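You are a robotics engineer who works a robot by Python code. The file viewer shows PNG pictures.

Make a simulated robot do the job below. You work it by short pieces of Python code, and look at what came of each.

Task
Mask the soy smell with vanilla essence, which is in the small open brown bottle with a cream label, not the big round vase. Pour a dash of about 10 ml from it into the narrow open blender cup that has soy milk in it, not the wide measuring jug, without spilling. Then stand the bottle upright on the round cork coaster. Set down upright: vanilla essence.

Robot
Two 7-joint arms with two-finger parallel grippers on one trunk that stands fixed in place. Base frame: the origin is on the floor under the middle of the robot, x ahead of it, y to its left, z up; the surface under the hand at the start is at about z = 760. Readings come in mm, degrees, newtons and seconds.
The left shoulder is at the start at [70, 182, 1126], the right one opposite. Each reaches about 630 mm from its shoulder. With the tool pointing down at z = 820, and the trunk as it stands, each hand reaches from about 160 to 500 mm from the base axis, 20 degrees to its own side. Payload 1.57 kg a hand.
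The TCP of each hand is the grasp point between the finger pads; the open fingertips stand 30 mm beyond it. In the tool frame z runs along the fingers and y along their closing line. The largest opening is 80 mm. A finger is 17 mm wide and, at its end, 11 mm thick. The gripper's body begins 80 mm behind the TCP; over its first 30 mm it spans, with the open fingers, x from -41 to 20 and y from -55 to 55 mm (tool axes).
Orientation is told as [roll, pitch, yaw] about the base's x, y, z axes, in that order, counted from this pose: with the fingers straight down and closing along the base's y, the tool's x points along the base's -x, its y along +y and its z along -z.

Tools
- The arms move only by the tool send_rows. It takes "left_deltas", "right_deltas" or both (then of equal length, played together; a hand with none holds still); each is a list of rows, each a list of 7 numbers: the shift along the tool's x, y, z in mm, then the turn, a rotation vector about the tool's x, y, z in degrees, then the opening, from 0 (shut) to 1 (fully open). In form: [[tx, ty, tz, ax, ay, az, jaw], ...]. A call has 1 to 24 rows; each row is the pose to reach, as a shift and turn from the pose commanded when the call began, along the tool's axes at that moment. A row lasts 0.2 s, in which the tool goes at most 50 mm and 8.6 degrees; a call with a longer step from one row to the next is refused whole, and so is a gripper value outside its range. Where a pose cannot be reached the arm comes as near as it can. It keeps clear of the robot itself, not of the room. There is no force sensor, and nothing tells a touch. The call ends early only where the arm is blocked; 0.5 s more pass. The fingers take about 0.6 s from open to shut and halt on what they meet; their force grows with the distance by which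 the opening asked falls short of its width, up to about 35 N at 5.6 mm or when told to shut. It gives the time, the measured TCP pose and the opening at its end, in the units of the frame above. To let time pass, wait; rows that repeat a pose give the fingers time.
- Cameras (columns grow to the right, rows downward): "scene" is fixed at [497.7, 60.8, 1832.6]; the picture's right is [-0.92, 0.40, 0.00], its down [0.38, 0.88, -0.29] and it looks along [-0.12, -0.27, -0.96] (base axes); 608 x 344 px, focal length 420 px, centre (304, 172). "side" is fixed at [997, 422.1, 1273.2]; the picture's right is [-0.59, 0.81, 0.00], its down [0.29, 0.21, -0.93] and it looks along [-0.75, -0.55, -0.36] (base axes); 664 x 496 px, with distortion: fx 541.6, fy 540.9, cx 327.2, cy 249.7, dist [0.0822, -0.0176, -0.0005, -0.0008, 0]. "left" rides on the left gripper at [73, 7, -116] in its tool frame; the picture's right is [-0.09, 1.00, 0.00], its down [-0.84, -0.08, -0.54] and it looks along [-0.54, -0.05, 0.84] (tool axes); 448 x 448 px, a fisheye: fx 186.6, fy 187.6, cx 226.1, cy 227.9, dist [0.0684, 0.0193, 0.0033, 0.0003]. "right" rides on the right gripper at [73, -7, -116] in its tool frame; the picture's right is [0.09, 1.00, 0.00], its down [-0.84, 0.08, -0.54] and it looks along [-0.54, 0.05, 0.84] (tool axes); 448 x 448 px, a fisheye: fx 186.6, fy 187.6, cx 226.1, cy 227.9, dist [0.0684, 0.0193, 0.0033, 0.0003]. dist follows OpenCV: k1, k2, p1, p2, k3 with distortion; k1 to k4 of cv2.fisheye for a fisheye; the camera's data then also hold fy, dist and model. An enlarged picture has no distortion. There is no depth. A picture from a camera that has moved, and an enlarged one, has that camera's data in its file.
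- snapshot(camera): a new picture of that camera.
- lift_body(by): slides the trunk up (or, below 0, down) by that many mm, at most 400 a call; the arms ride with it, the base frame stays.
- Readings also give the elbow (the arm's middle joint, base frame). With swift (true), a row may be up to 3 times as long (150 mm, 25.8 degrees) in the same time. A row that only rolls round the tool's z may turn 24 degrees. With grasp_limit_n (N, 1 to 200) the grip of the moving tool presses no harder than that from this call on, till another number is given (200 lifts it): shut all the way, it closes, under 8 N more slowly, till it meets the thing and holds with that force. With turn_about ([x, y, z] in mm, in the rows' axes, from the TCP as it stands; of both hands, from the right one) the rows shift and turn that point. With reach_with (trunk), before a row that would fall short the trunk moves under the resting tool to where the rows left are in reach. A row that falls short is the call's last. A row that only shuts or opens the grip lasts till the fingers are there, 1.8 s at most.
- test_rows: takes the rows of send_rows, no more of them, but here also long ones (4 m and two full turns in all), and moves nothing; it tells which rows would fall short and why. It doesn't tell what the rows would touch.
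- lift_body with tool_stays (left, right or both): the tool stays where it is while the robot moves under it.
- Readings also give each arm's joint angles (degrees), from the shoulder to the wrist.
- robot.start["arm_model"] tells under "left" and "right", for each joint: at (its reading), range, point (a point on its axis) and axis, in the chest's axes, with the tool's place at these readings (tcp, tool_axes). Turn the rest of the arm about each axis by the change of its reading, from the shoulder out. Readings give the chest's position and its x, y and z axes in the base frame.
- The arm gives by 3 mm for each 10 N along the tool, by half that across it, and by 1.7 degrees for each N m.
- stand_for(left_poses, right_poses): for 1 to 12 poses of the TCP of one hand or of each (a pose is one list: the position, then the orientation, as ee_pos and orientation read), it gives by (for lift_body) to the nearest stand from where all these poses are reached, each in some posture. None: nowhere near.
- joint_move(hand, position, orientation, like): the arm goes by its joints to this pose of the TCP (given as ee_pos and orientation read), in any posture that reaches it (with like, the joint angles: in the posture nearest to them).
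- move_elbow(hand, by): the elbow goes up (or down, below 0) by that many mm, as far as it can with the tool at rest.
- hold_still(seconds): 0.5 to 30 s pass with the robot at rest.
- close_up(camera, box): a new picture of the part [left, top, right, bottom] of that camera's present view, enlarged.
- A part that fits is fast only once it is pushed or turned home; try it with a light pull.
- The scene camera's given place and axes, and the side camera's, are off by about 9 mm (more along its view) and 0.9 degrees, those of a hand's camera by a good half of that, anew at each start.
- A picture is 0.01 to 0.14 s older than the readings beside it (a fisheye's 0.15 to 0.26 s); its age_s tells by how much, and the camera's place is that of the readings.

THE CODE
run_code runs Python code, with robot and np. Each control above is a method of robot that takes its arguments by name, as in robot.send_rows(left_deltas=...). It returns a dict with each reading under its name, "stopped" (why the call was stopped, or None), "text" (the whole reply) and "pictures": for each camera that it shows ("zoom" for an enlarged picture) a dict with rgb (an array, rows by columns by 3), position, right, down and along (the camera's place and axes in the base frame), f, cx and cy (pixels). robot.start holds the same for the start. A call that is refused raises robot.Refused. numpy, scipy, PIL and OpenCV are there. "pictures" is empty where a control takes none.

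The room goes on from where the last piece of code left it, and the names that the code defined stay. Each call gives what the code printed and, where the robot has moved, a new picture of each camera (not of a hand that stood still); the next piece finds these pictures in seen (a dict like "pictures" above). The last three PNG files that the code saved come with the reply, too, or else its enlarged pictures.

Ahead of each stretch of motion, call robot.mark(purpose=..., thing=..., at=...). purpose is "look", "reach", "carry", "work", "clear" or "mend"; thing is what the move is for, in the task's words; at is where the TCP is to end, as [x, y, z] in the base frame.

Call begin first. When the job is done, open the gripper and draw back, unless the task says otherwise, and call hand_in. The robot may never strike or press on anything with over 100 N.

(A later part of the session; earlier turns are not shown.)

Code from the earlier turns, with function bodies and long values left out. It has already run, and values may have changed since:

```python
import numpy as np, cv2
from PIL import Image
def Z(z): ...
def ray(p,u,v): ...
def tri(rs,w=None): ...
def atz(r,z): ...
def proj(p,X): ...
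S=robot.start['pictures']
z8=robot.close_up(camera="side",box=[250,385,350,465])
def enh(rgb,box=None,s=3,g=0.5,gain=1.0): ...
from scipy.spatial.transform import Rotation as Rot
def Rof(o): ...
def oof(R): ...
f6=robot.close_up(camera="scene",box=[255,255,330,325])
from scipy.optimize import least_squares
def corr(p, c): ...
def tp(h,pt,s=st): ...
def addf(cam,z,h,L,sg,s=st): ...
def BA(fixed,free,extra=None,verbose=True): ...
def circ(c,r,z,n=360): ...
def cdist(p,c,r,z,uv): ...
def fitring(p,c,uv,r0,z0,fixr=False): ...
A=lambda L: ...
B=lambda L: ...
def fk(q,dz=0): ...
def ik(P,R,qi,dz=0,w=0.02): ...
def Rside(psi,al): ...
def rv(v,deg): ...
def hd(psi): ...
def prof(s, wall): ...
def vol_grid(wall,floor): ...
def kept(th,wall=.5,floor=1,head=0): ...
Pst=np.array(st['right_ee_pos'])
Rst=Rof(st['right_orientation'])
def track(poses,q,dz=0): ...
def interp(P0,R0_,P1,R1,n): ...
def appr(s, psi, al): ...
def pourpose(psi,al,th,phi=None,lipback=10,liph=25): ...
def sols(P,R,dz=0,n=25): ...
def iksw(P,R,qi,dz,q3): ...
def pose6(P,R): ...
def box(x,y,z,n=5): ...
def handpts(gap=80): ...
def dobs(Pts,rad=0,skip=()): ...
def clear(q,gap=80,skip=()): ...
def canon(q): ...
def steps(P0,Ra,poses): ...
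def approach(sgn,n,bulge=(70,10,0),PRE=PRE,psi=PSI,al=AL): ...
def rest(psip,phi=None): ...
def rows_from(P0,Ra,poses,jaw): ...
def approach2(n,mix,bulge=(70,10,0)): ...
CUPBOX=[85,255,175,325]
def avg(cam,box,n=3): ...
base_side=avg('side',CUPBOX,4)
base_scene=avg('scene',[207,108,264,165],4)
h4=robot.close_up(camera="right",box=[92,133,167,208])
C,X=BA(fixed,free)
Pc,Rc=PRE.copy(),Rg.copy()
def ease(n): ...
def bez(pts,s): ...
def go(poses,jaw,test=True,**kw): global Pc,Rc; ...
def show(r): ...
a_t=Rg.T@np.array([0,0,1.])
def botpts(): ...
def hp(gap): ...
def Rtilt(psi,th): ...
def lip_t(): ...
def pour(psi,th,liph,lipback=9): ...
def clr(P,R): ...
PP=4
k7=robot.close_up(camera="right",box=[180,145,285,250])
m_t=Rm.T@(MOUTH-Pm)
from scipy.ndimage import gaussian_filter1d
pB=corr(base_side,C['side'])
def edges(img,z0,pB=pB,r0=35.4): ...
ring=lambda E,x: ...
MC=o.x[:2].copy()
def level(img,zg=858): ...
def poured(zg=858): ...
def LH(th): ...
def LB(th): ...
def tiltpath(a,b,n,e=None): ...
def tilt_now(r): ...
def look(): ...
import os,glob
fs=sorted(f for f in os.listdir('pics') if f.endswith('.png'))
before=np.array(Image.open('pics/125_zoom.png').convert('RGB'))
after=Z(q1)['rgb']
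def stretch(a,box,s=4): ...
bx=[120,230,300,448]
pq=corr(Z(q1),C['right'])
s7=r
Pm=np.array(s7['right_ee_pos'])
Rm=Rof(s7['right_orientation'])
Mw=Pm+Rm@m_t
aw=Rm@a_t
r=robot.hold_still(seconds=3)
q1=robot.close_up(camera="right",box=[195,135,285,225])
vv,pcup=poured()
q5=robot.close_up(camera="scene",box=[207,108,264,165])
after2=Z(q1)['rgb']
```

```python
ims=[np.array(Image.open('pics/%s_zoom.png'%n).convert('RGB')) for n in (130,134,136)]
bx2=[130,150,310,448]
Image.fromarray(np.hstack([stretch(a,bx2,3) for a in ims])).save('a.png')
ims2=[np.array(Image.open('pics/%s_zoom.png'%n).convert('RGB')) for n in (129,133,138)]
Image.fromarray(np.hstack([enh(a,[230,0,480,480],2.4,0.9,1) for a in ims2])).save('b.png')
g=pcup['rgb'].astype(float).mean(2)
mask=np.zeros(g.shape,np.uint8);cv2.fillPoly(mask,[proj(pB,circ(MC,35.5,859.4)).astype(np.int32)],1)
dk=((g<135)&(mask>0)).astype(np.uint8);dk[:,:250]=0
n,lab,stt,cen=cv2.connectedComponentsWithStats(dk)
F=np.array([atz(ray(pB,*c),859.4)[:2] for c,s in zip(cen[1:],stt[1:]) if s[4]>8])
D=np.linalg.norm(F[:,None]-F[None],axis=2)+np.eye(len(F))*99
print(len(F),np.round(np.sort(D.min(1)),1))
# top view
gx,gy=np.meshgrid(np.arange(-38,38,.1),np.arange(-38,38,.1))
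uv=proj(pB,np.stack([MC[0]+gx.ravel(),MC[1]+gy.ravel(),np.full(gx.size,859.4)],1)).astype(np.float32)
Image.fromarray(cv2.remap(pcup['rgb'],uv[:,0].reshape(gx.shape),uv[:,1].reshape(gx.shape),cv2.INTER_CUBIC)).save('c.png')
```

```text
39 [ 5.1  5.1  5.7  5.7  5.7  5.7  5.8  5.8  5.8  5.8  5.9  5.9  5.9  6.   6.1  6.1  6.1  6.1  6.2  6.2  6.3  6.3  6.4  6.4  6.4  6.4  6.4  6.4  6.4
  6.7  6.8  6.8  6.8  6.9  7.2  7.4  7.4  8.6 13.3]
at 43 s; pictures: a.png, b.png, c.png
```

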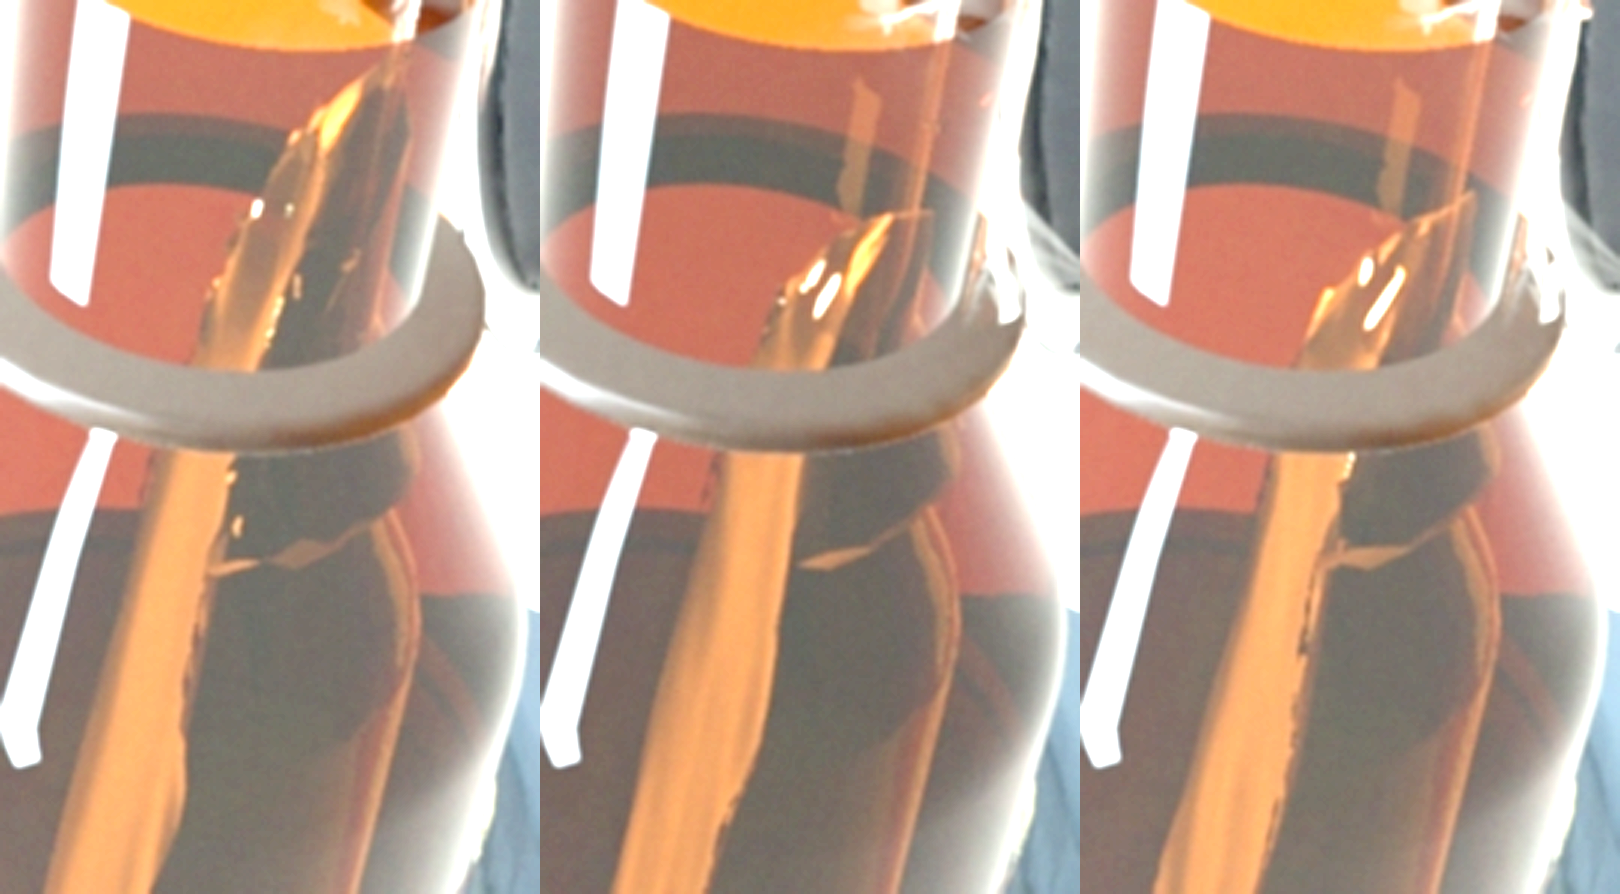

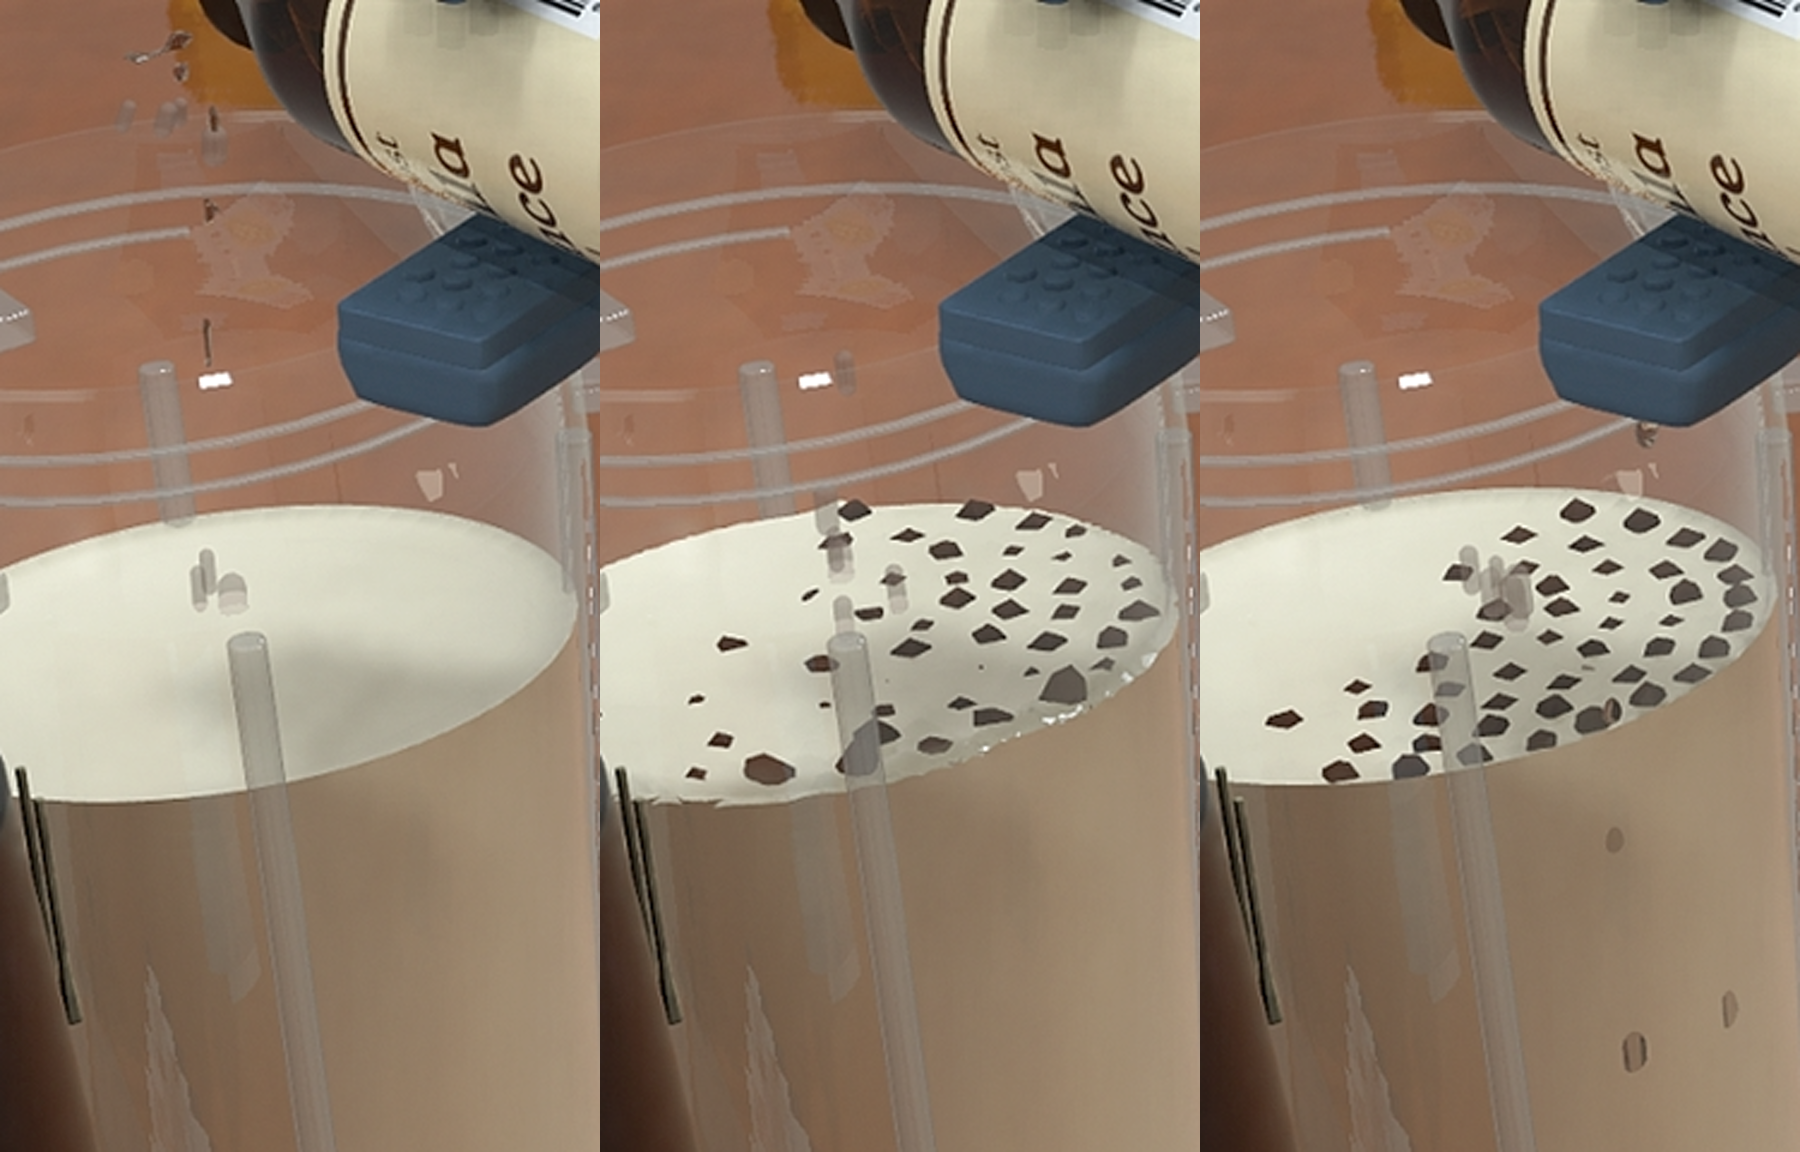

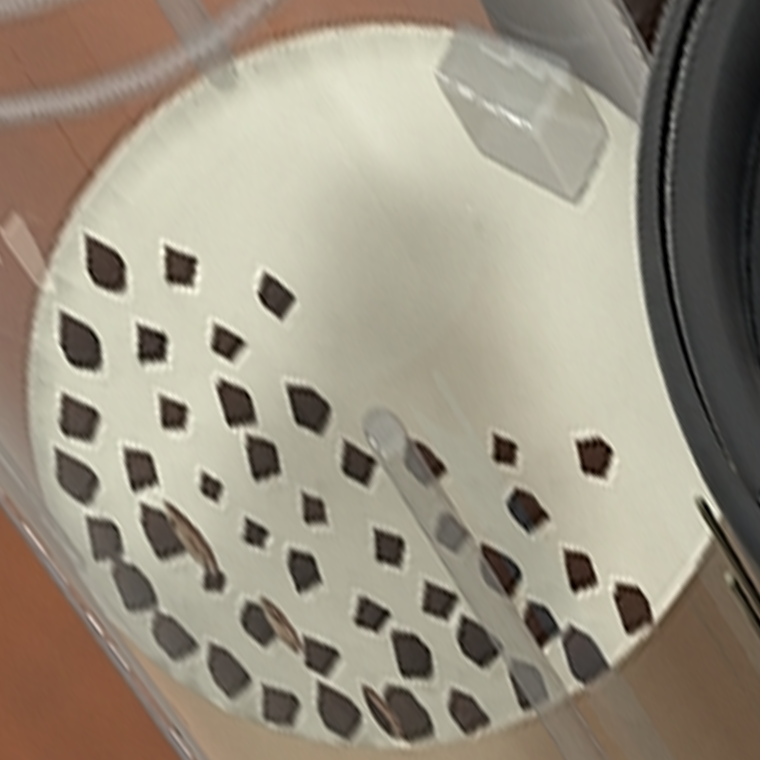

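```python
Pu=np.array([497.,-366,956]);Pa=Pc.copy()
path=[(bez([Pa,Pa+[0,-2,8],Pu],s),Rtilt(PP,80*(1-s))) for s in ease(15)]
print(steps(Pc,Rc,path),[clr(*p) for p in path])
assert min(min(c[1],c[3]) for c in [clr(*p) for p in path])>=8
robot.mark(purpose="look",thing="level of vanilla essence left in the bottle",at=[float(v) for v in Pu])
r=go(path,0);show(r);s8=r
u1=robot.close_up(camera="right",box=[180,145,285,250])
vv,pcup=poured();print(vv)
bx3=[100,130,340,400]
Image.fromarray(np.hstack([stretch(Z(k7)['rgb'],bx3,3),stretch(Z(u1)['rgb'],bx3,3)])).save('a.png')
Image.fromarray(pcup['rgb']).save('b.png')
```

```text
(np.float64(2.0758630796177417), np.float64(7.988148148148163)) [('cup', 11, 'cup', 27), ('cup', 12, 'cup', 27), ('cup', 12, 'cup', 27), ('cup', 13, 'cup', 27), ('cup', 15, 'cup', 25), ('cup', 17, 'cup', 23), ('cup', 19, 'cup', 17), ('cup', 22, 'cup', 12), ('cup', 25, 'cup', 10), ('cup', 28, 'cup', 11), ('cup', 31, 'cup', 12), ('cup', 33, 'cup', 13), ('cup', 35, 'cup', 14), ('cup', 37, 'cup', 15), ('cup', 37, 'cup', 15)]
t 46.7 stopped None P [ 495.5 -365.1  955.6] err [-1.5  0.9 -0.4] [ 0.13 -0.19 -0.11] gap 33.8 q [24.3, 80.6, -47.7, 94.0, -58.0, -11.3, -40.4] elbow [105.3, -396.1, 1085.6]
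{'near': 4.52, 'far': 1.44}
at 47 s; pictures: scene, right, side, a.png, b.png
```

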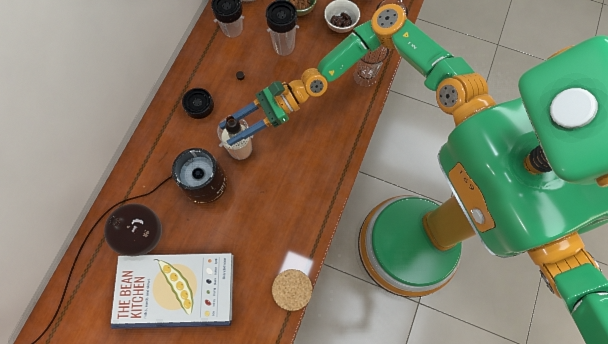

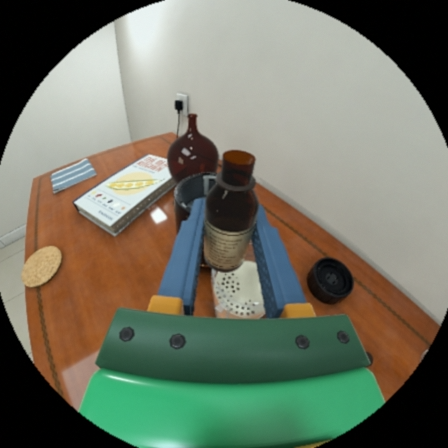

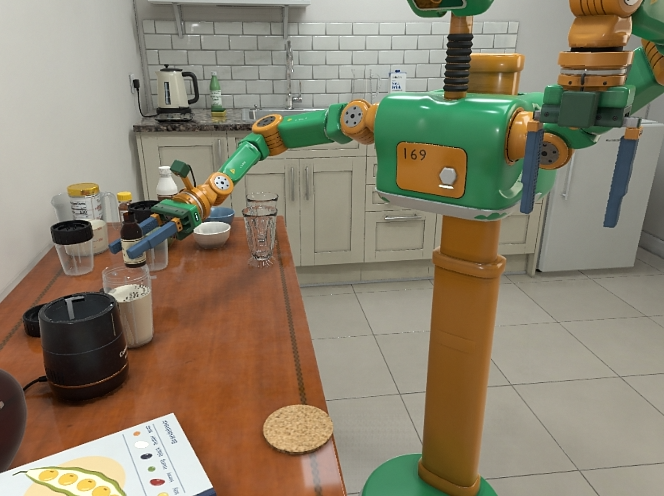

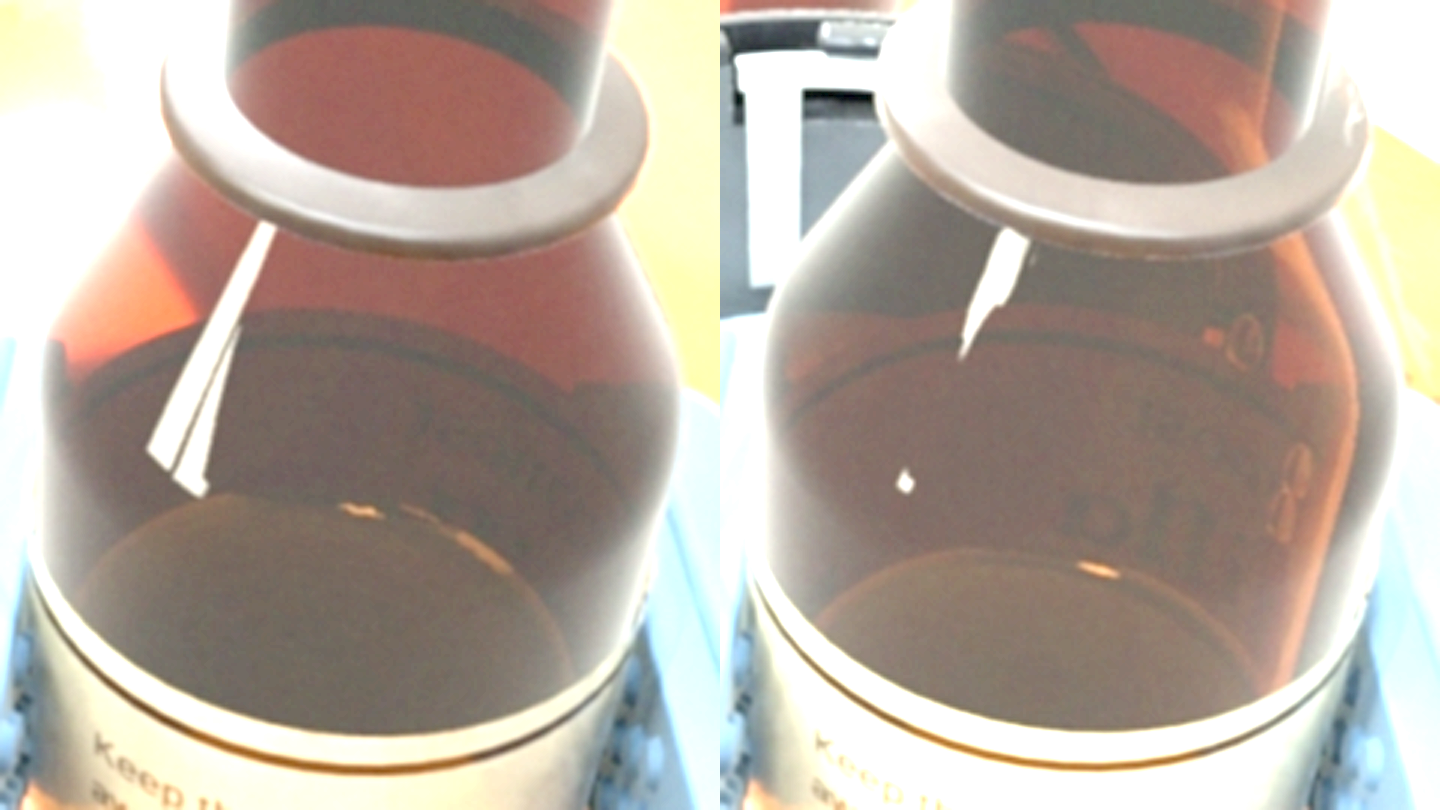

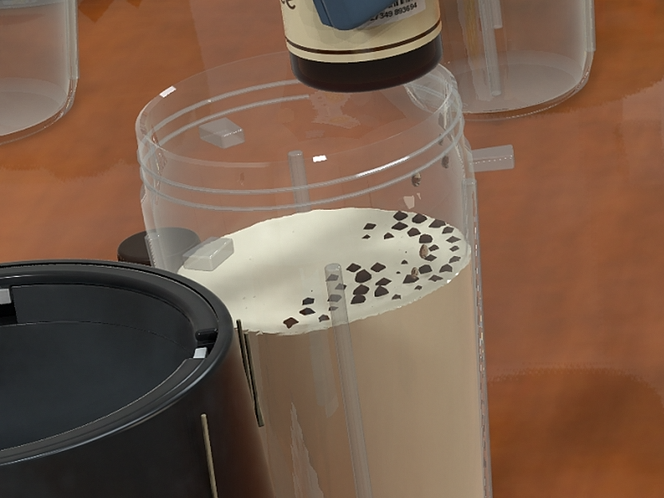

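```python
def tocamtool(p,s):
    P=np.array(s['right_ee_pos']);R=Rof(s['right_orientation']);q=corr(p,C['right'])
    q['position']=R.T@(q['position']-P)
    for k in('right','down','along'): q[k]=R.T@q[k]
    return q
cU=tocamtool(Z(u1),s8);cT=tocamtool(Z(q1),s7)
def bframe(x):
    Rb=Rot.from_rotvec(np.radians([0,x[3],x[4]])).as_matrix()
    a=Rb@a_t;e1=Rb@np.array([0,1.,0]);return m_t+x[:3],a,e1,np.cross(a,e1)
def ringB(x,r,s,n=720):
    m,a,e1,e2=bframe(x);t=np.linspace(0,2*np.pi,n,endpoint=False)[:,None]
    return m+(s-93)*a+r*(np.cos(t)*e1+np.sin(t)*e2)
def cd(p,pts,uv):
    q=proj(p,pts);uv=np.array(uv,float);n=len(q)
    i=np.linalg.norm(q[None]-uv[:,None],axis=2).argmin(1);t=q[(i+1)%n]-q[i-1];t/=np.linalg.norm(t,axis=1)[:,None]
    e=uv-q[i];return t[:,0]*e[:,1]-t[:,1]*e[:,0]
U=lambda L,off=0:[(100+(u-off+.5)/3-.5,130+(v+.5)/3-.5) for u,v in L]
obs=[(cU,8.9,93,[(181,62),(318,76),(245,36),(252,100)]),(cU,11.8,78.2,U([(161,85),(649,135),(430,254)])),
     (cU,17.8,52.2,U([(32,570),(150,680),(380,736),(520,710),(620,640),(320,310),(150,345),(520,368)]))]
o=least_squares(lambda x:np.r_[np.concatenate([cd(p,ringB(x,r_,s),uv) for p,r_,s,uv in obs]),x[3:]/.5],np.zeros(5));xb=o.x;print(np.round(xb,2),np.round(o.fun,1))
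l0=U([(100,575),(160,520),(230,494),(360,510),(480,555),(560,645)]);l1=U([(825,612),(900,565),(980,547),(1100,570),(1190,612),(1255,685)],720)
o=least_squares(lambda y:np.r_[cd(cU,ringB(xb,y[0],y[1]),l0),cd(cU,ringB(xb,y[0],y[2]),l1)],[15,38,34]);print('r,level before,after',o.x,np.round(o.fun,1))
for rr in (14.5,15.5,16.5):
    o=least_squares(lambda y:np.r_[cd(cU,ringB(xb,rr,y[0]),l0),cd(cU,ringB(xb,rr,y[1]),l1)],[38,34]);print(rr,o.x,np.pi*rr**2*(o.x[0]-o.x[1])/1000)
```

```text
[ 0.24  3.19  3.99 -0.32  0.42] [ 0.6  0.6  0.4  0.5 -0.9  1.3  0.3  2.7 -0.2 -1.5 -1.3 -0.3  0.3 -2.1 -0.1 -0.6  0.8]
r,level before,after [15.56376803 38.73580646 33.78279105] [-2.5  0.6  2.1 -2.1  0.1  1.6 -0.2  0.6  1.2 -1.5 -0.3  0.2]
14.5 [40.0354741  35.08664606] 3.268799184892825
15.5 [38.81326751 33.86010752] 3.738484852224742
16.5 [37.61026464 32.65651891] 4.236931785207861
at 47 s; pictures: none, as the robot has not moved
```

```python
def toolcam(p):
    q=dict(p);ref=S['right'];q['position']=Rst.T@(ref['position']-Pst)
    for k in('right','down','along'): q[k]=Rst.T@ref[k]
    return corr(q,C['right'])
cU=toolcam(Z(u1));cT=toolcam(Z(q1));print(cU['position'])
obs=[(cU,)+ob[1:] for ob in obs]
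o=least_squares(lambda x:np.r_[np.concatenate([cd(p,ringB(x,r_,s),uv) for p,r_,s,uv in obs]),x[3:]/.5],np.zeros(5));xb=o.x;print(np.round(xb,2))
o=least_squares(lambda y:np.r_[cd(cU,ringB(xb,y[0],y[1]),l0),cd(cU,ringB(xb,y[0],y[2]),l1)],[15,38,34]);print('r,level before,after',o.x)
WALL=2.0;FL=2.5
Sg,Gg,Wg=vol_grid(WALL,FL)
def volplane(th,g0):
    # liquid under the plane that crosses the axis' s=50 section at g0 (g up)
    t=np.radians(th);h=(Sg-50)*np.cos(t)+(Gg-g0)*np.sin(t)
    return (Wg*np.clip(-h/.25+.5,0,1)).sum()
def edge3(th,g0,side):
    m,a,e1,e2=bframe(xb);s=np.linspace(25,80,221);g=g0-(s-50)/np.tan(np.radians(th));rr=prof(s,WALL)
    w=np.sqrt(np.clip(rr*rr-g*g,0,None))
    sgn=np.sign(e2[2])*side
    return m+(s[:,None]-93)*a-g[:,None]*e1+sgn*w[:,None]*e2
def xat(pts,v):
    q=proj(cT,pts);q=q[np.argsort(q[:,1])];return np.interp(v,q[:,1],q[:,0])
def fitplane(th,near,far):
    near=np.array(near,float);far=np.array(far,float)
    o=least_squares(lambda g:np.r_[xat(edge3(th,g[0],-1),near[:,1])-near[:,0],xat(edge3(th,g[0],1),far[:,1])-far[:,0]],[0.5])
    return round(o.x[0],2),round(volplane(th,o.x[0]),1),np.round(o.fun,1)
T4=lambda L,off=0:[(120+(u-off+.5)/4-.5,230+(v+.5)/4-.5) for u,v in L]
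T3=lambda L,off=0:[(130+(u-off+.5)/3-.5,150+(v+.5)/3-.5) for u,v in L]
print('V0',Wg[Sg<o.x[1]].sum(),'V1',Wg[Sg<o.x[2]].sum())
print('80 before',fitplane(80.23,T4([(370,470),(345,580),(318,700),(280,810)]),T4([(228,470),(185,580),(135,700),(90,820)])))
print('80 after',fitplane(80.3,T4([(1150,470),(1125,580),(1095,700),(1050,810)],720),T4([(1000,470),(962,580),(910,700),(860,820)],720)))
print('84.8 t29',fitplane(84.83,T3([(205,620),(192,700),(185,790),(160,880)]),T3([(115,620),(95,700),(72,790),(50,880)])))
print('84.8 t39',fitplane(84.83,T3([(1320,620),(1305,700),(1285,790),(1262,880)],1080),T3([(1232,620),(1210,700),(1182,790),(1158,880)],1080)))
for th in (84.83,87,88,88.5,89,90):
    print(th,[round(kept(th,WALL,FL,h),1) for h in (0,1,1.5,2,3)])
```

```text
[  71.34414263  -10.49945433 -108.6977681 ]
[-3.1  -0.77  1.95 -0.34  0.35]
r,level before,after [15.56227071 38.73559414 33.78272504]
V0 27.366464675410114 V1 23.59177989259493
80 before (np.float64(0.02), np.float64(30.2), array([ 6.4,  6. ,  3.9,  3.5, -7.8, -7.2, -5.7, -5.3]))
80 after (np.float64(-2.06), np.float64(25.7), array([ 6.7,  6.5,  5.2,  6.4, -7.6, -8.8, -7.4, -6.3]))
84.8 t29 (np.float64(0.2), np.float64(29.1), array([ 4.4,  3.8, -0.6, -0.5, -2. , -2.3, -2.5, -3. ]))
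84.8 t39 (np.float64(-1.23), np.float64(25.7), array([ 4.1,  4. ,  3.9,  3.1, -5.5, -5.5, -4.3, -4.5]))
84.83 [np.float64(21.6), np.float64(23.9), np.float64(25.1), np.float64(26.2), np.float64(28.6)]
87 [np.float64(17.1), np.float64(19.3), np.float64(20.5), np.float64(21.6), np.float64(24.0)]
88 [np.float64(15.1), np.float64(17.2), np.float64(18.4), np.float64(19.5), np.float64(21.8)]
88.5 [np.float64(14.1), np.float64(16.2), np.float64(17.3), np.float64(18.5), np.float64(20.8)]
89 [np.float64(13.1), np.float64(15.2), np.float64(16.3), np.float64(17.4), np.float64(19.7)]
90 [np.float64(11.2), np.float64(13.2), np.float64(14.3), np.float64(15.4), np.float64(17.7)]
at 47 s; pictures: none, as the robot has not moved
```

```python
import time
ROWS=np.arange(350,440,8)
def near_edge(rgb):
    g=rgb[...,0].astype(np.float32);out=[]
    for v in ROWS:
        # rows sheared along the band's slant
        acc=np.mean([np.roll(g[v+k],int(round(k*0.17))) for k in range(-4,5)],0)
        d=gaussian_filter1d(acc,1.8,order=1);lo,hi=160,int(256-(v-350)*0.12)
        i=lo+int(np.argmin(d[lo:hi]));out.append((i,d[i]))
    return np.array(out)
def table(th):
    gs=np.arange(-9,3.01,.5)
    return gs,np.array([xat(edge3(th,g,-1),ROWS) for g in gs]),np.array([volplane(th,g) for g in gs])
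def gauge(rgb,tab):
    e=near_edge(rgb);gs,XS,VS=tab
    v=np.array([np.interp(e[i,0],XS[::-1,i],VS[::-1]) for i in range(len(ROWS))])
    return float(np.median(v)),float(np.std(v)),float(np.median(e[:,1]))
t80,t85=table(80.25),table(84.83)
for nm,im,tab in (('80 before',before,t80),('80 after',after,t80),('80 after2',after2,t80),('85 t29',ims[0],t85),('85 t35',ims[1],t85),('85 t39',ims[2],t85)):
    t0=time.time();print(nm,np.round(gauge(im,tab),2),near_edge(im)[:,0],round(time.time()-t0,3))
t88=table(88.5);print(np.round(t88[1][:,[0,-1]].T),np.round(t88[2],1))
for th,lh in ((50,66),(62,56),(70,49),(76,44),(80,41),(85,38),(88.5,36)): print(th,np.round(pour(PP,th,lh,-9)[0]),clr(*pour(PP,th,lh,-9)))
```

```text
80 before [31.65  0.34 -6.04] [213. 209. 208. 205. 203. 202. 200. 199. 196. 193. 190. 186.] 0.015
80 after [27.89  0.18 -7.34] [226. 223. 222. 220. 218. 216. 214. 211. 209. 204. 201. 199.] 0.01
80 after2 [27.99  0.17 -8.12] [225. 223. 222. 220. 218. 215. 213. 210. 206. 205. 202. 199.] 0.01
85 t29 [30.16  0.89 -7.76] [198. 198. 193. 191. 191. 190. 191. 191. 191. 190. 183. 182.] 0.01
85 t35 [26.96  0.64 -9.24] [210. 209. 208. 207. 206. 205. 203. 200. 196. 193. 188. 187.] 0.01
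85 t39 [27.32  0.47 -7.58] [210. 209. 202. 204. 202. 201. 200. 199. 198. 194. 192. 190.] 0.01
[[262. 259. 255. 252. 248. 245. 241. 237. 234. 230. 226. 222. 219. 215. 211. 207. 203. 199. 195. 191. 187. 183. 178. 174. 170.]
 [245. 242. 239. 236. 232. 229. 226. 222. 218. 215. 211. 208. 204. 200. 196. 193. 189. 185. 181. 177. 173. 169. 166. 162. 158.]] [ 8.   8.9  9.8 10.7 11.7 12.6 13.6 14.7 15.7 16.8 18.  19.1 20.2 21.4 22.6 23.8 25.  26.2 27.4 28.6 29.8 31.  32.2 33.4 34.5]
50 [ 497. -353.  941.] ('cup', 6, 'cup', 11)
62 [ 496. -348.  941.] ('cup', 5, 'cup', 19)
70 [ 496. -346.  942.] ('cup', 6, 'cup', 21)
76 [ 496. -345.  943.] ('cup', 7, 'cup', 23)
80 [ 496. -345.  944.] ('cup', 8, 'cup', 24)
85 [ 496. -345.  945.] ('cup', 9, 'cup', 25)
88.5 [ 496. -346.  947.] ('cup', 10, 'cup', 26)
at 47 s; pictures: none, as the robot has not moved
```

```python
THP=88.2
Pp,Rp=pour(PP,THP,36,-9);Pa=Pc.copy()
def tcp_at(th):
    u=th/THP
    return np.array([Pa[0]+(Pp[0]-Pa[0])*u,np.interp(th,[0,30,70,THP],[Pa[1],-360,-347.5,Pp[1]]),np.interp(th,[0,35,70,THP],[956,955,947,Pp[2]])])
ths=[1.5,5.5,12,20,28.2,36.4,44.6,52.5,59.7,66,71.4,76,79.8,82.9,85.3,87,87.9,THP]
path=[(tcp_at(t),Rtilt(PP,t)) for t in ths]
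backths=[85,79,72,67,65]
back=[(tcp_at(t),Rtilt(PP,t)) for t in backths]
cl=[clr(*p) for p in path];print(steps(Pc,Rc,path),min(min(c[1],c[3]) for c in cl));assert min(min(c[1],c[3]) for c in cl)>=8
t88=table(THP+0.3)
rows_back=rows_from(Pp,Rp,back,0)
robot.mark(purpose="work",thing="pour vanilla essence into the blender cup",at=[float(v) for v in Pp])
r=go(path,0);t_arr=r['clock'];log=[];shots=[];tl=tilt_now(r)
for i in range(14):
    im=Z(robot.close_up(camera="right",box=[195,135,285,225]))['rgb']
    gv=gauge(im,t88);log.append((r['clock'],tilt_now(r),*gv));shots.append(im)
    if i==1: sidepic=Z(robot.close_up(camera='side',box=CUPBOX))['rgb']
    rate=0 if i==0 else max(0,(log[-2][2]-gv[0])/(log[-1][0]-log[-2][0]))
    if gv[0]-0.55*min(rate,3)<=20.45 or r['clock']-t_arr>8: break
    r=robot.hold_still(seconds=0.5)
r=robot.send_rows(right_deltas=rows_back);Pc,Rc=back[-1];show(r);s9=r
print(np.round(log,2))
sel=shots if len(shots)<=5 else [shots[int(k)] for k in np.linspace(0,len(shots)-1,5)]
Image.fromarray(np.hstack([stretch(a,[130,80,320,448],2) for a in sel])).save('a.png')
if len(shots)>1: Image.fromarray(sidepic).save('b.png')
vv,pcup=poured();print(vv);Image.fromarray(pcup['rgb']).save('c.png')
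```

```text
(np.float64(3.17545195500916), np.float64(8.200000000000003)) 10
t 59.0 stopped None P [ 496.3 -348.1  948.8] err [-0.2  1.   0.7] [ 0.27 -0.13 -0.09] gap 33.7 q [38.0, 76.5, -67.8, 78.6, -129.3, -28.7, 94.5] elbow [121.2, -387.3, 1075.8]
[[50.5  88.33 25.68  0.75 -5.45]
 [51.   88.33 25.29  0.74 -7.88]
 [51.6  88.33 23.96  0.45 -7.21]
 [52.1  88.33 23.19  0.39 -8.12]
 [52.7  88.33 23.08  0.23 -8.55]
 [53.2  88.33 22.21  0.43 -8.27]
 [53.7  88.33 22.2   0.16 -8.87]
 [54.3  88.33 21.91  0.28 -8.11]
 [54.8  88.33 21.87  0.35 -8.91]
 [55.4  88.33 21.29  0.31 -8.39]
 [55.9  88.33 21.29  0.39 -8.99]
 [56.4  88.33 21.41  0.46 -8.37]
 [57.   88.33 21.23  0.38 -7.49]
 [57.5  88.33 20.85  0.55 -7.37]]
{'near': 13.95, 'far': 14.01}
at 60 s; pictures: scene, right, side, a.png, b.png, c.png
```

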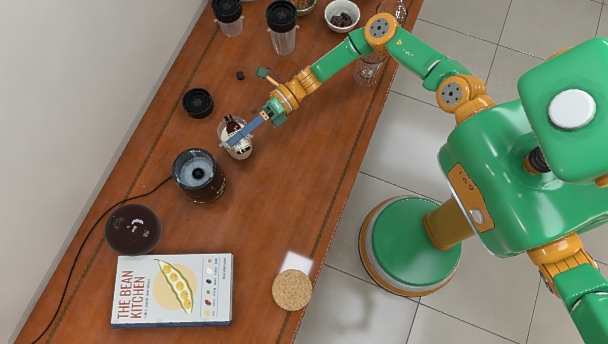

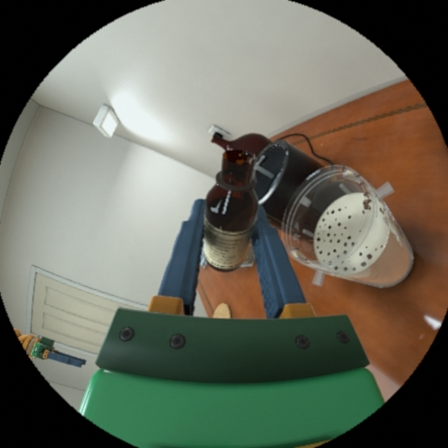

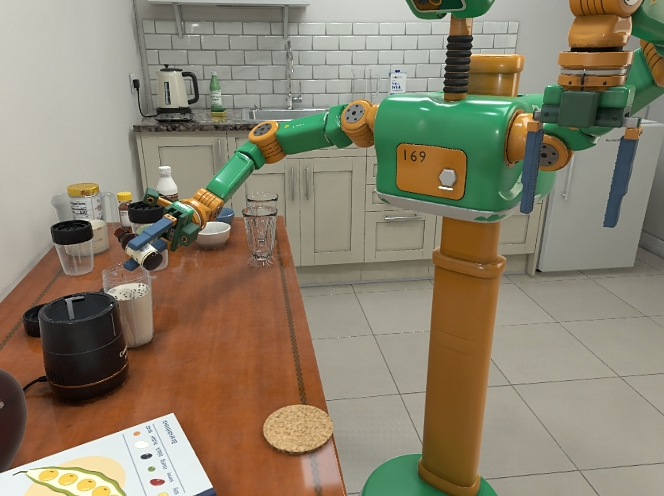

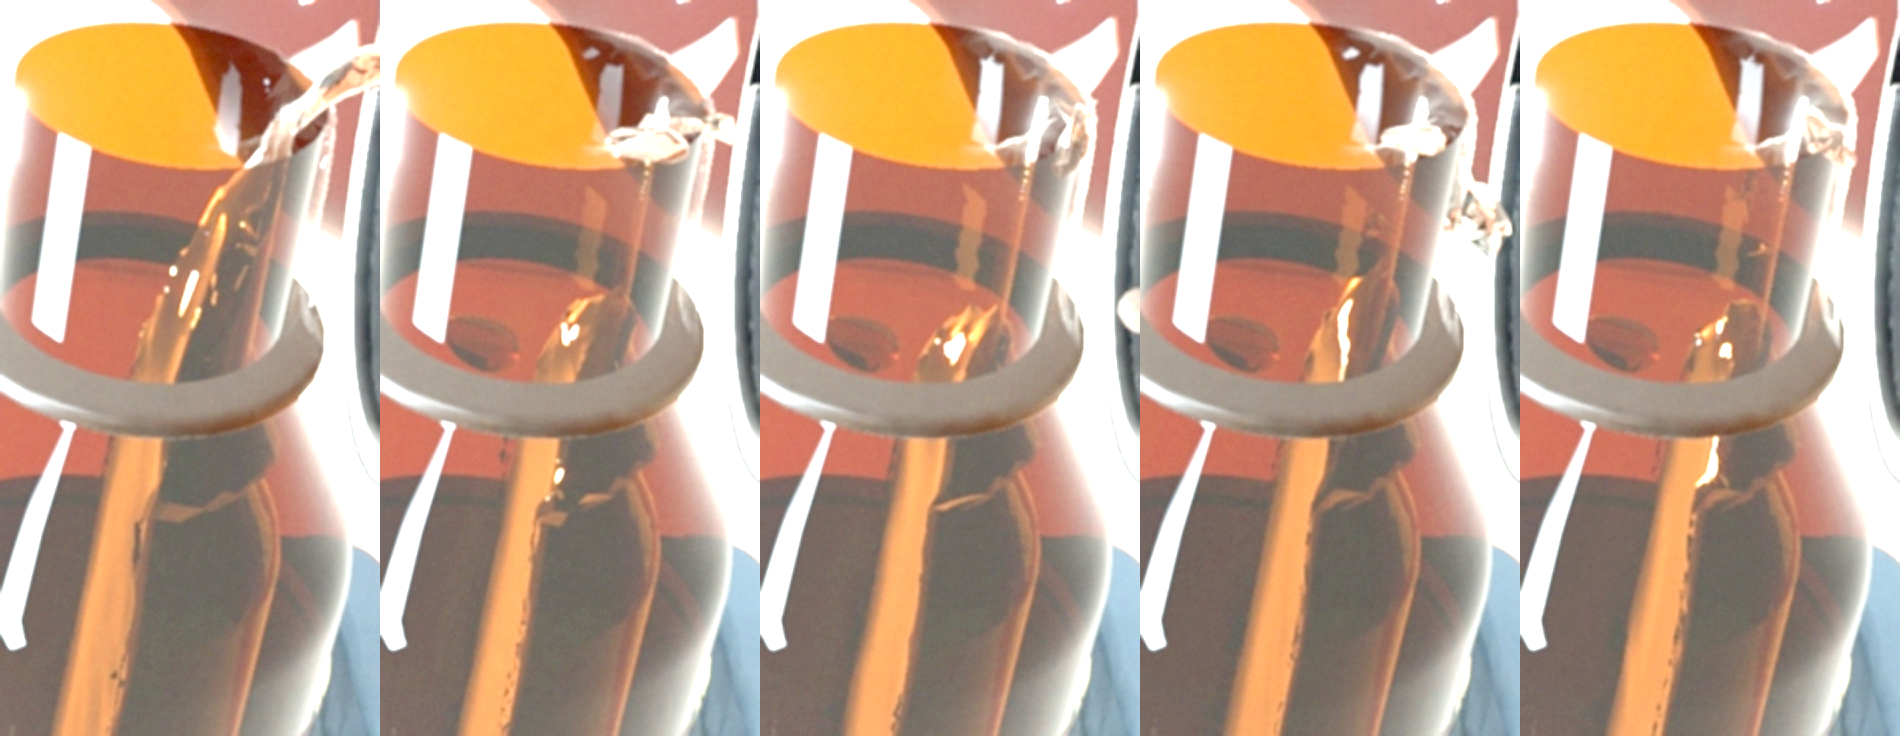

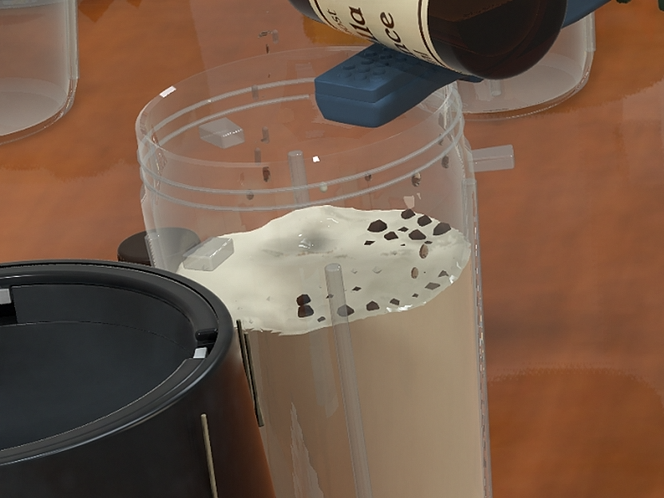

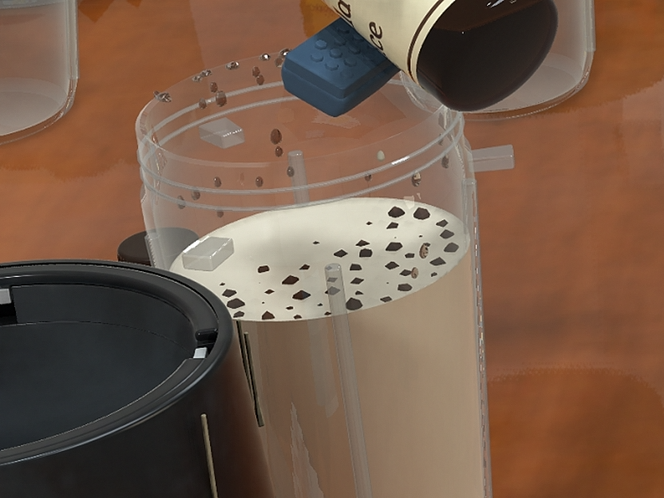

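```python
ths=65*(1-ease(12))
path=[(tcp_at(t),Rtilt(PP+6*(1-t/65),t)) for t in ths]
cl=[clr(*p) for p in path];print(steps(Pc,Rc,path),min(min(c[1],c[3]) for c in cl));assert min(min(c[1],c[3]) for c in cl)>=8
robot.mark(purpose="work",thing="end the pour of vanilla essence",at=[float(v) for v in path[-1][0]])
r=go(path,0);show(r);s10=r
u2=robot.close_up(camera="right",box=[180,145,285,250])
vv,pcup=poured();print(vv)
Image.fromarray(np.hstack([stretch(Z(k7)['rgb'],bx3,3),stretch(Z(u2)['rgb'],bx3,3)])).save('a.png')
Image.fromarray(pcup['rgb']).save('b.png')
w1=robot.close_up(camera="scene",box=[185,85,305,185]);Image.fromarray(enh(Z(w1)['rgb'],None,2,1,1)).save('c.png')
```

```text
(np.float64(2.942474323147581), np.float64(8.08393445397061)) 10
t 62.3 stopped None P [ 497.2 -365.4  956.5] err [0.2 0.6 0.5] [ 0.14 -0.08  0.29] gap 33.7 q [27.8, 80.9, -50.0, 87.5, -130.8, -9.7, 31.5] elbow [107.2, -393.6, 1086.8]
{'near': 13.97, 'far': 14.16}
at 62 s; pictures: scene, right, side, a.png, b.png, c.png
```

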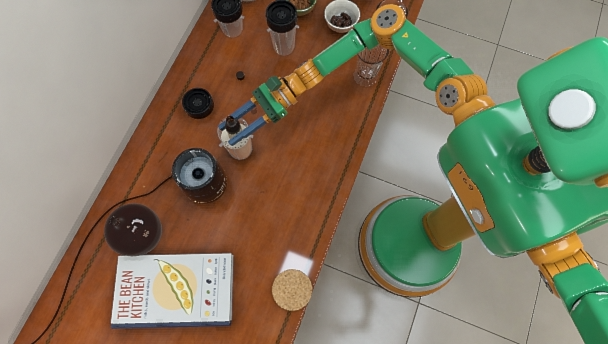

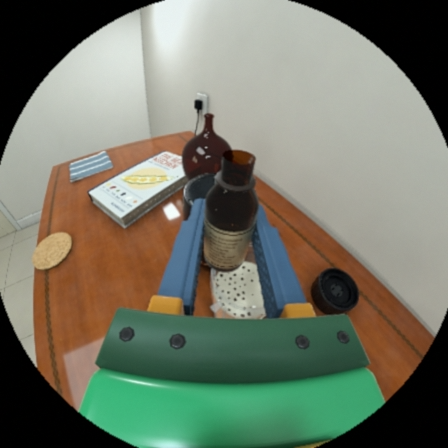

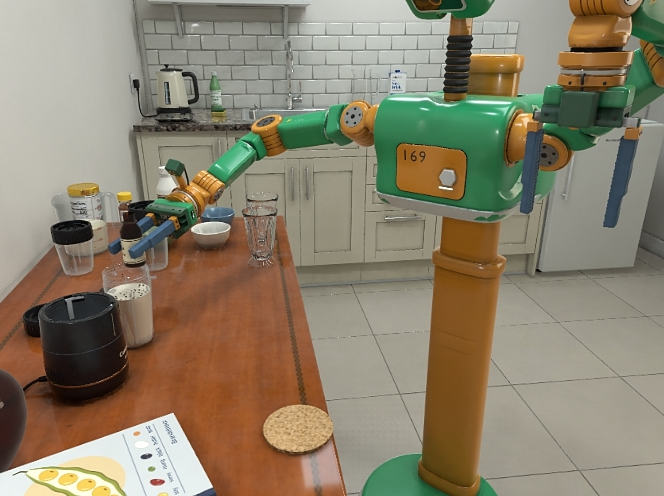

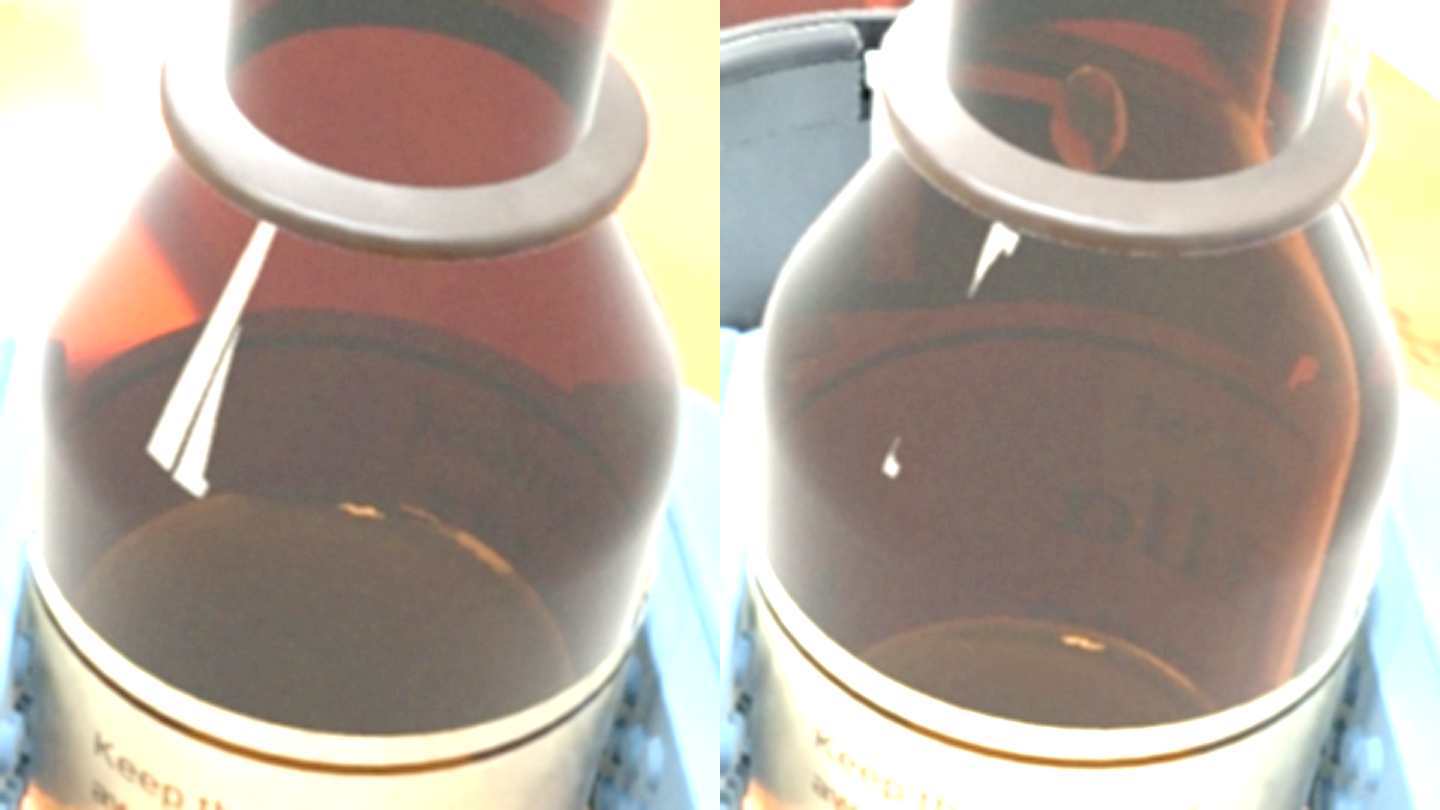

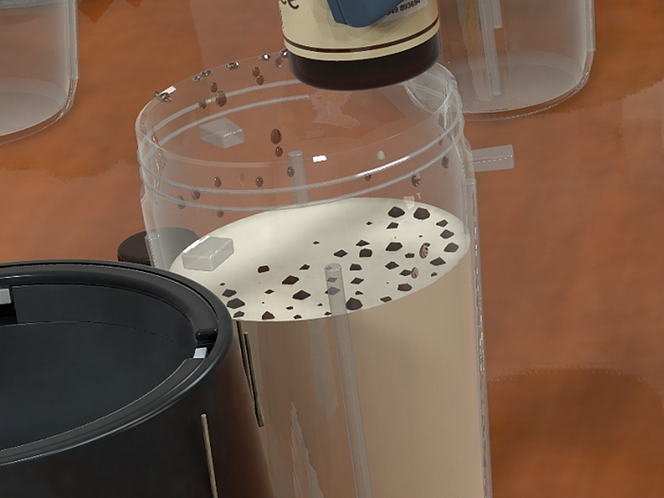

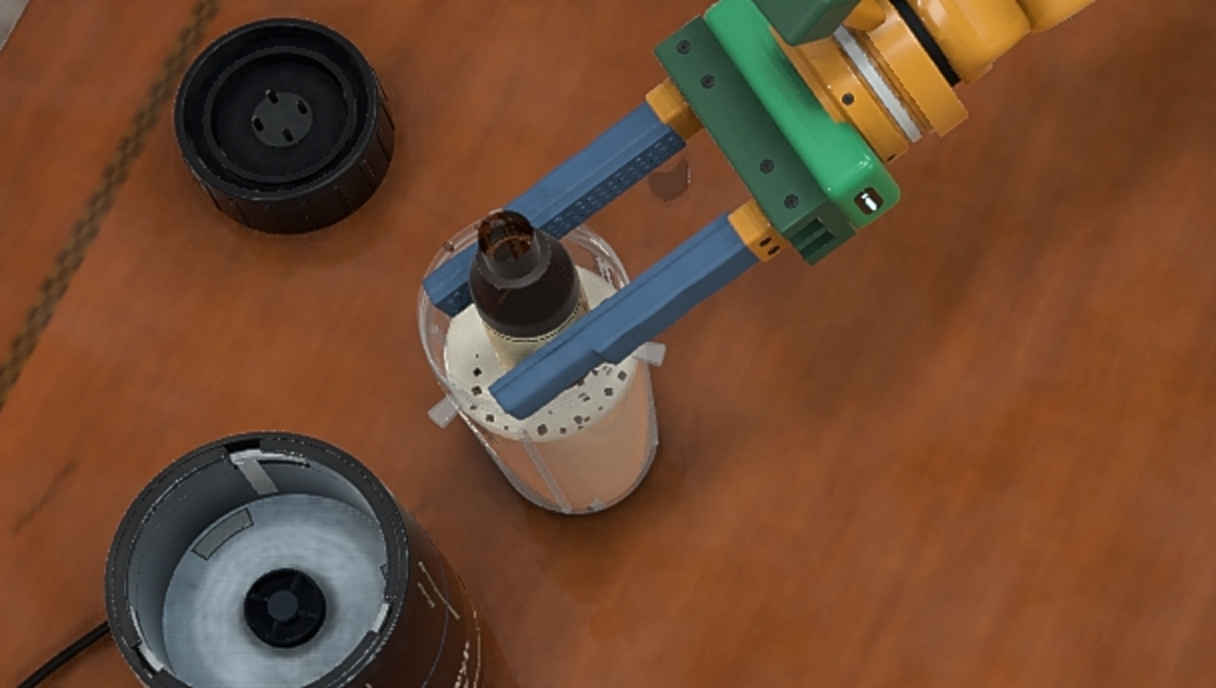

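```python
l2=U([(865,660),(930,630),(1020,617),(1100,628),(1160,662),(1210,702)],720)
o=least_squares(lambda y:cd(cU,ringB(xb,15.56,y[0]),l2),[27]);print('level',o.x,np.round(o.fun,1),'out ml',np.pi*15.56**2*(38.74-o.x[0])/1000)
pw=corr(Z(w1),C['scene']);a_=atz(ray(pw,325,90),760);b_=atz(ray(pw,345,90),760);print('spot',a_,np.linalg.norm(a_-b_))
pa=corr(Z(z8),C['side']);pb=corr(Z(f6),C['scene']);pc_=corr(Z(h4),C['right'])
views=[(pa,[(100,275),(541,265),(330,123),(310,416)]),(pb,[(204,172),(401,172),(303,69),(303,273)]),(pc_,[(114,255),(362,232),(255,188),(215,298)])]
o=least_squares(lambda x:np.concatenate([cdist(p,x[:2],x[2],x[3],uv) for p,uv in views]),[515,6,50,765]);print('coaster',o.x,np.round(o.fun,1));CO=o.x
print('bottom',fitring(pa,CO[:2],[(310,431),(200,408),(430,405)],CO[2],758,True),fitring(pa,CO[:2],[(310,416),(200,393),(430,390)],CO[2],762,True))
print('bottom',fitring(pc_,CO[:2],[(215,307)],CO[2],758,True),fitring(pc_,CO[:2],[(215,298)],CO[2],762,True))
Image.fromarray(enh(Z(z8)['rgb'],[230,380,400,450],6,1,1)).save('a.png')
w2=robot.close_up(camera="scene",box=[215,85,285,140])
Image.fromarray(enh(Z(w2)['rgb'],None,2,1,1)).save('b.png')
```

```text
level [27.37275538] [-3.8 -2.2  0.3  2.4  1.1  1.7] out ml 8.646179826751059
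spot [ 436.26962668 -493.10895044  760.        ] 16.595014228980265
coaster [515.47786265   5.77625927  49.9102479  763.34861698] [-0.7  2.2  0.7 -0.4  1.2 -1.6 -0.4 -0.6 -2.   1.1 -0.8 -0.3]
bottom (np.float64(49.91024790356314), np.float64(759.9), array([ 1.7, -1.8, -0. ])) (np.float64(49.91024790356314), np.float64(763.9), array([ 1.8, -2. ,  0.1]))
bottom (np.float64(49.91024790356314), np.float64(759.3), array([0.])) (np.float64(49.91024790356314), np.float64(763.5), array([0.]))
at 62 s; pictures: a.png, b.png
```

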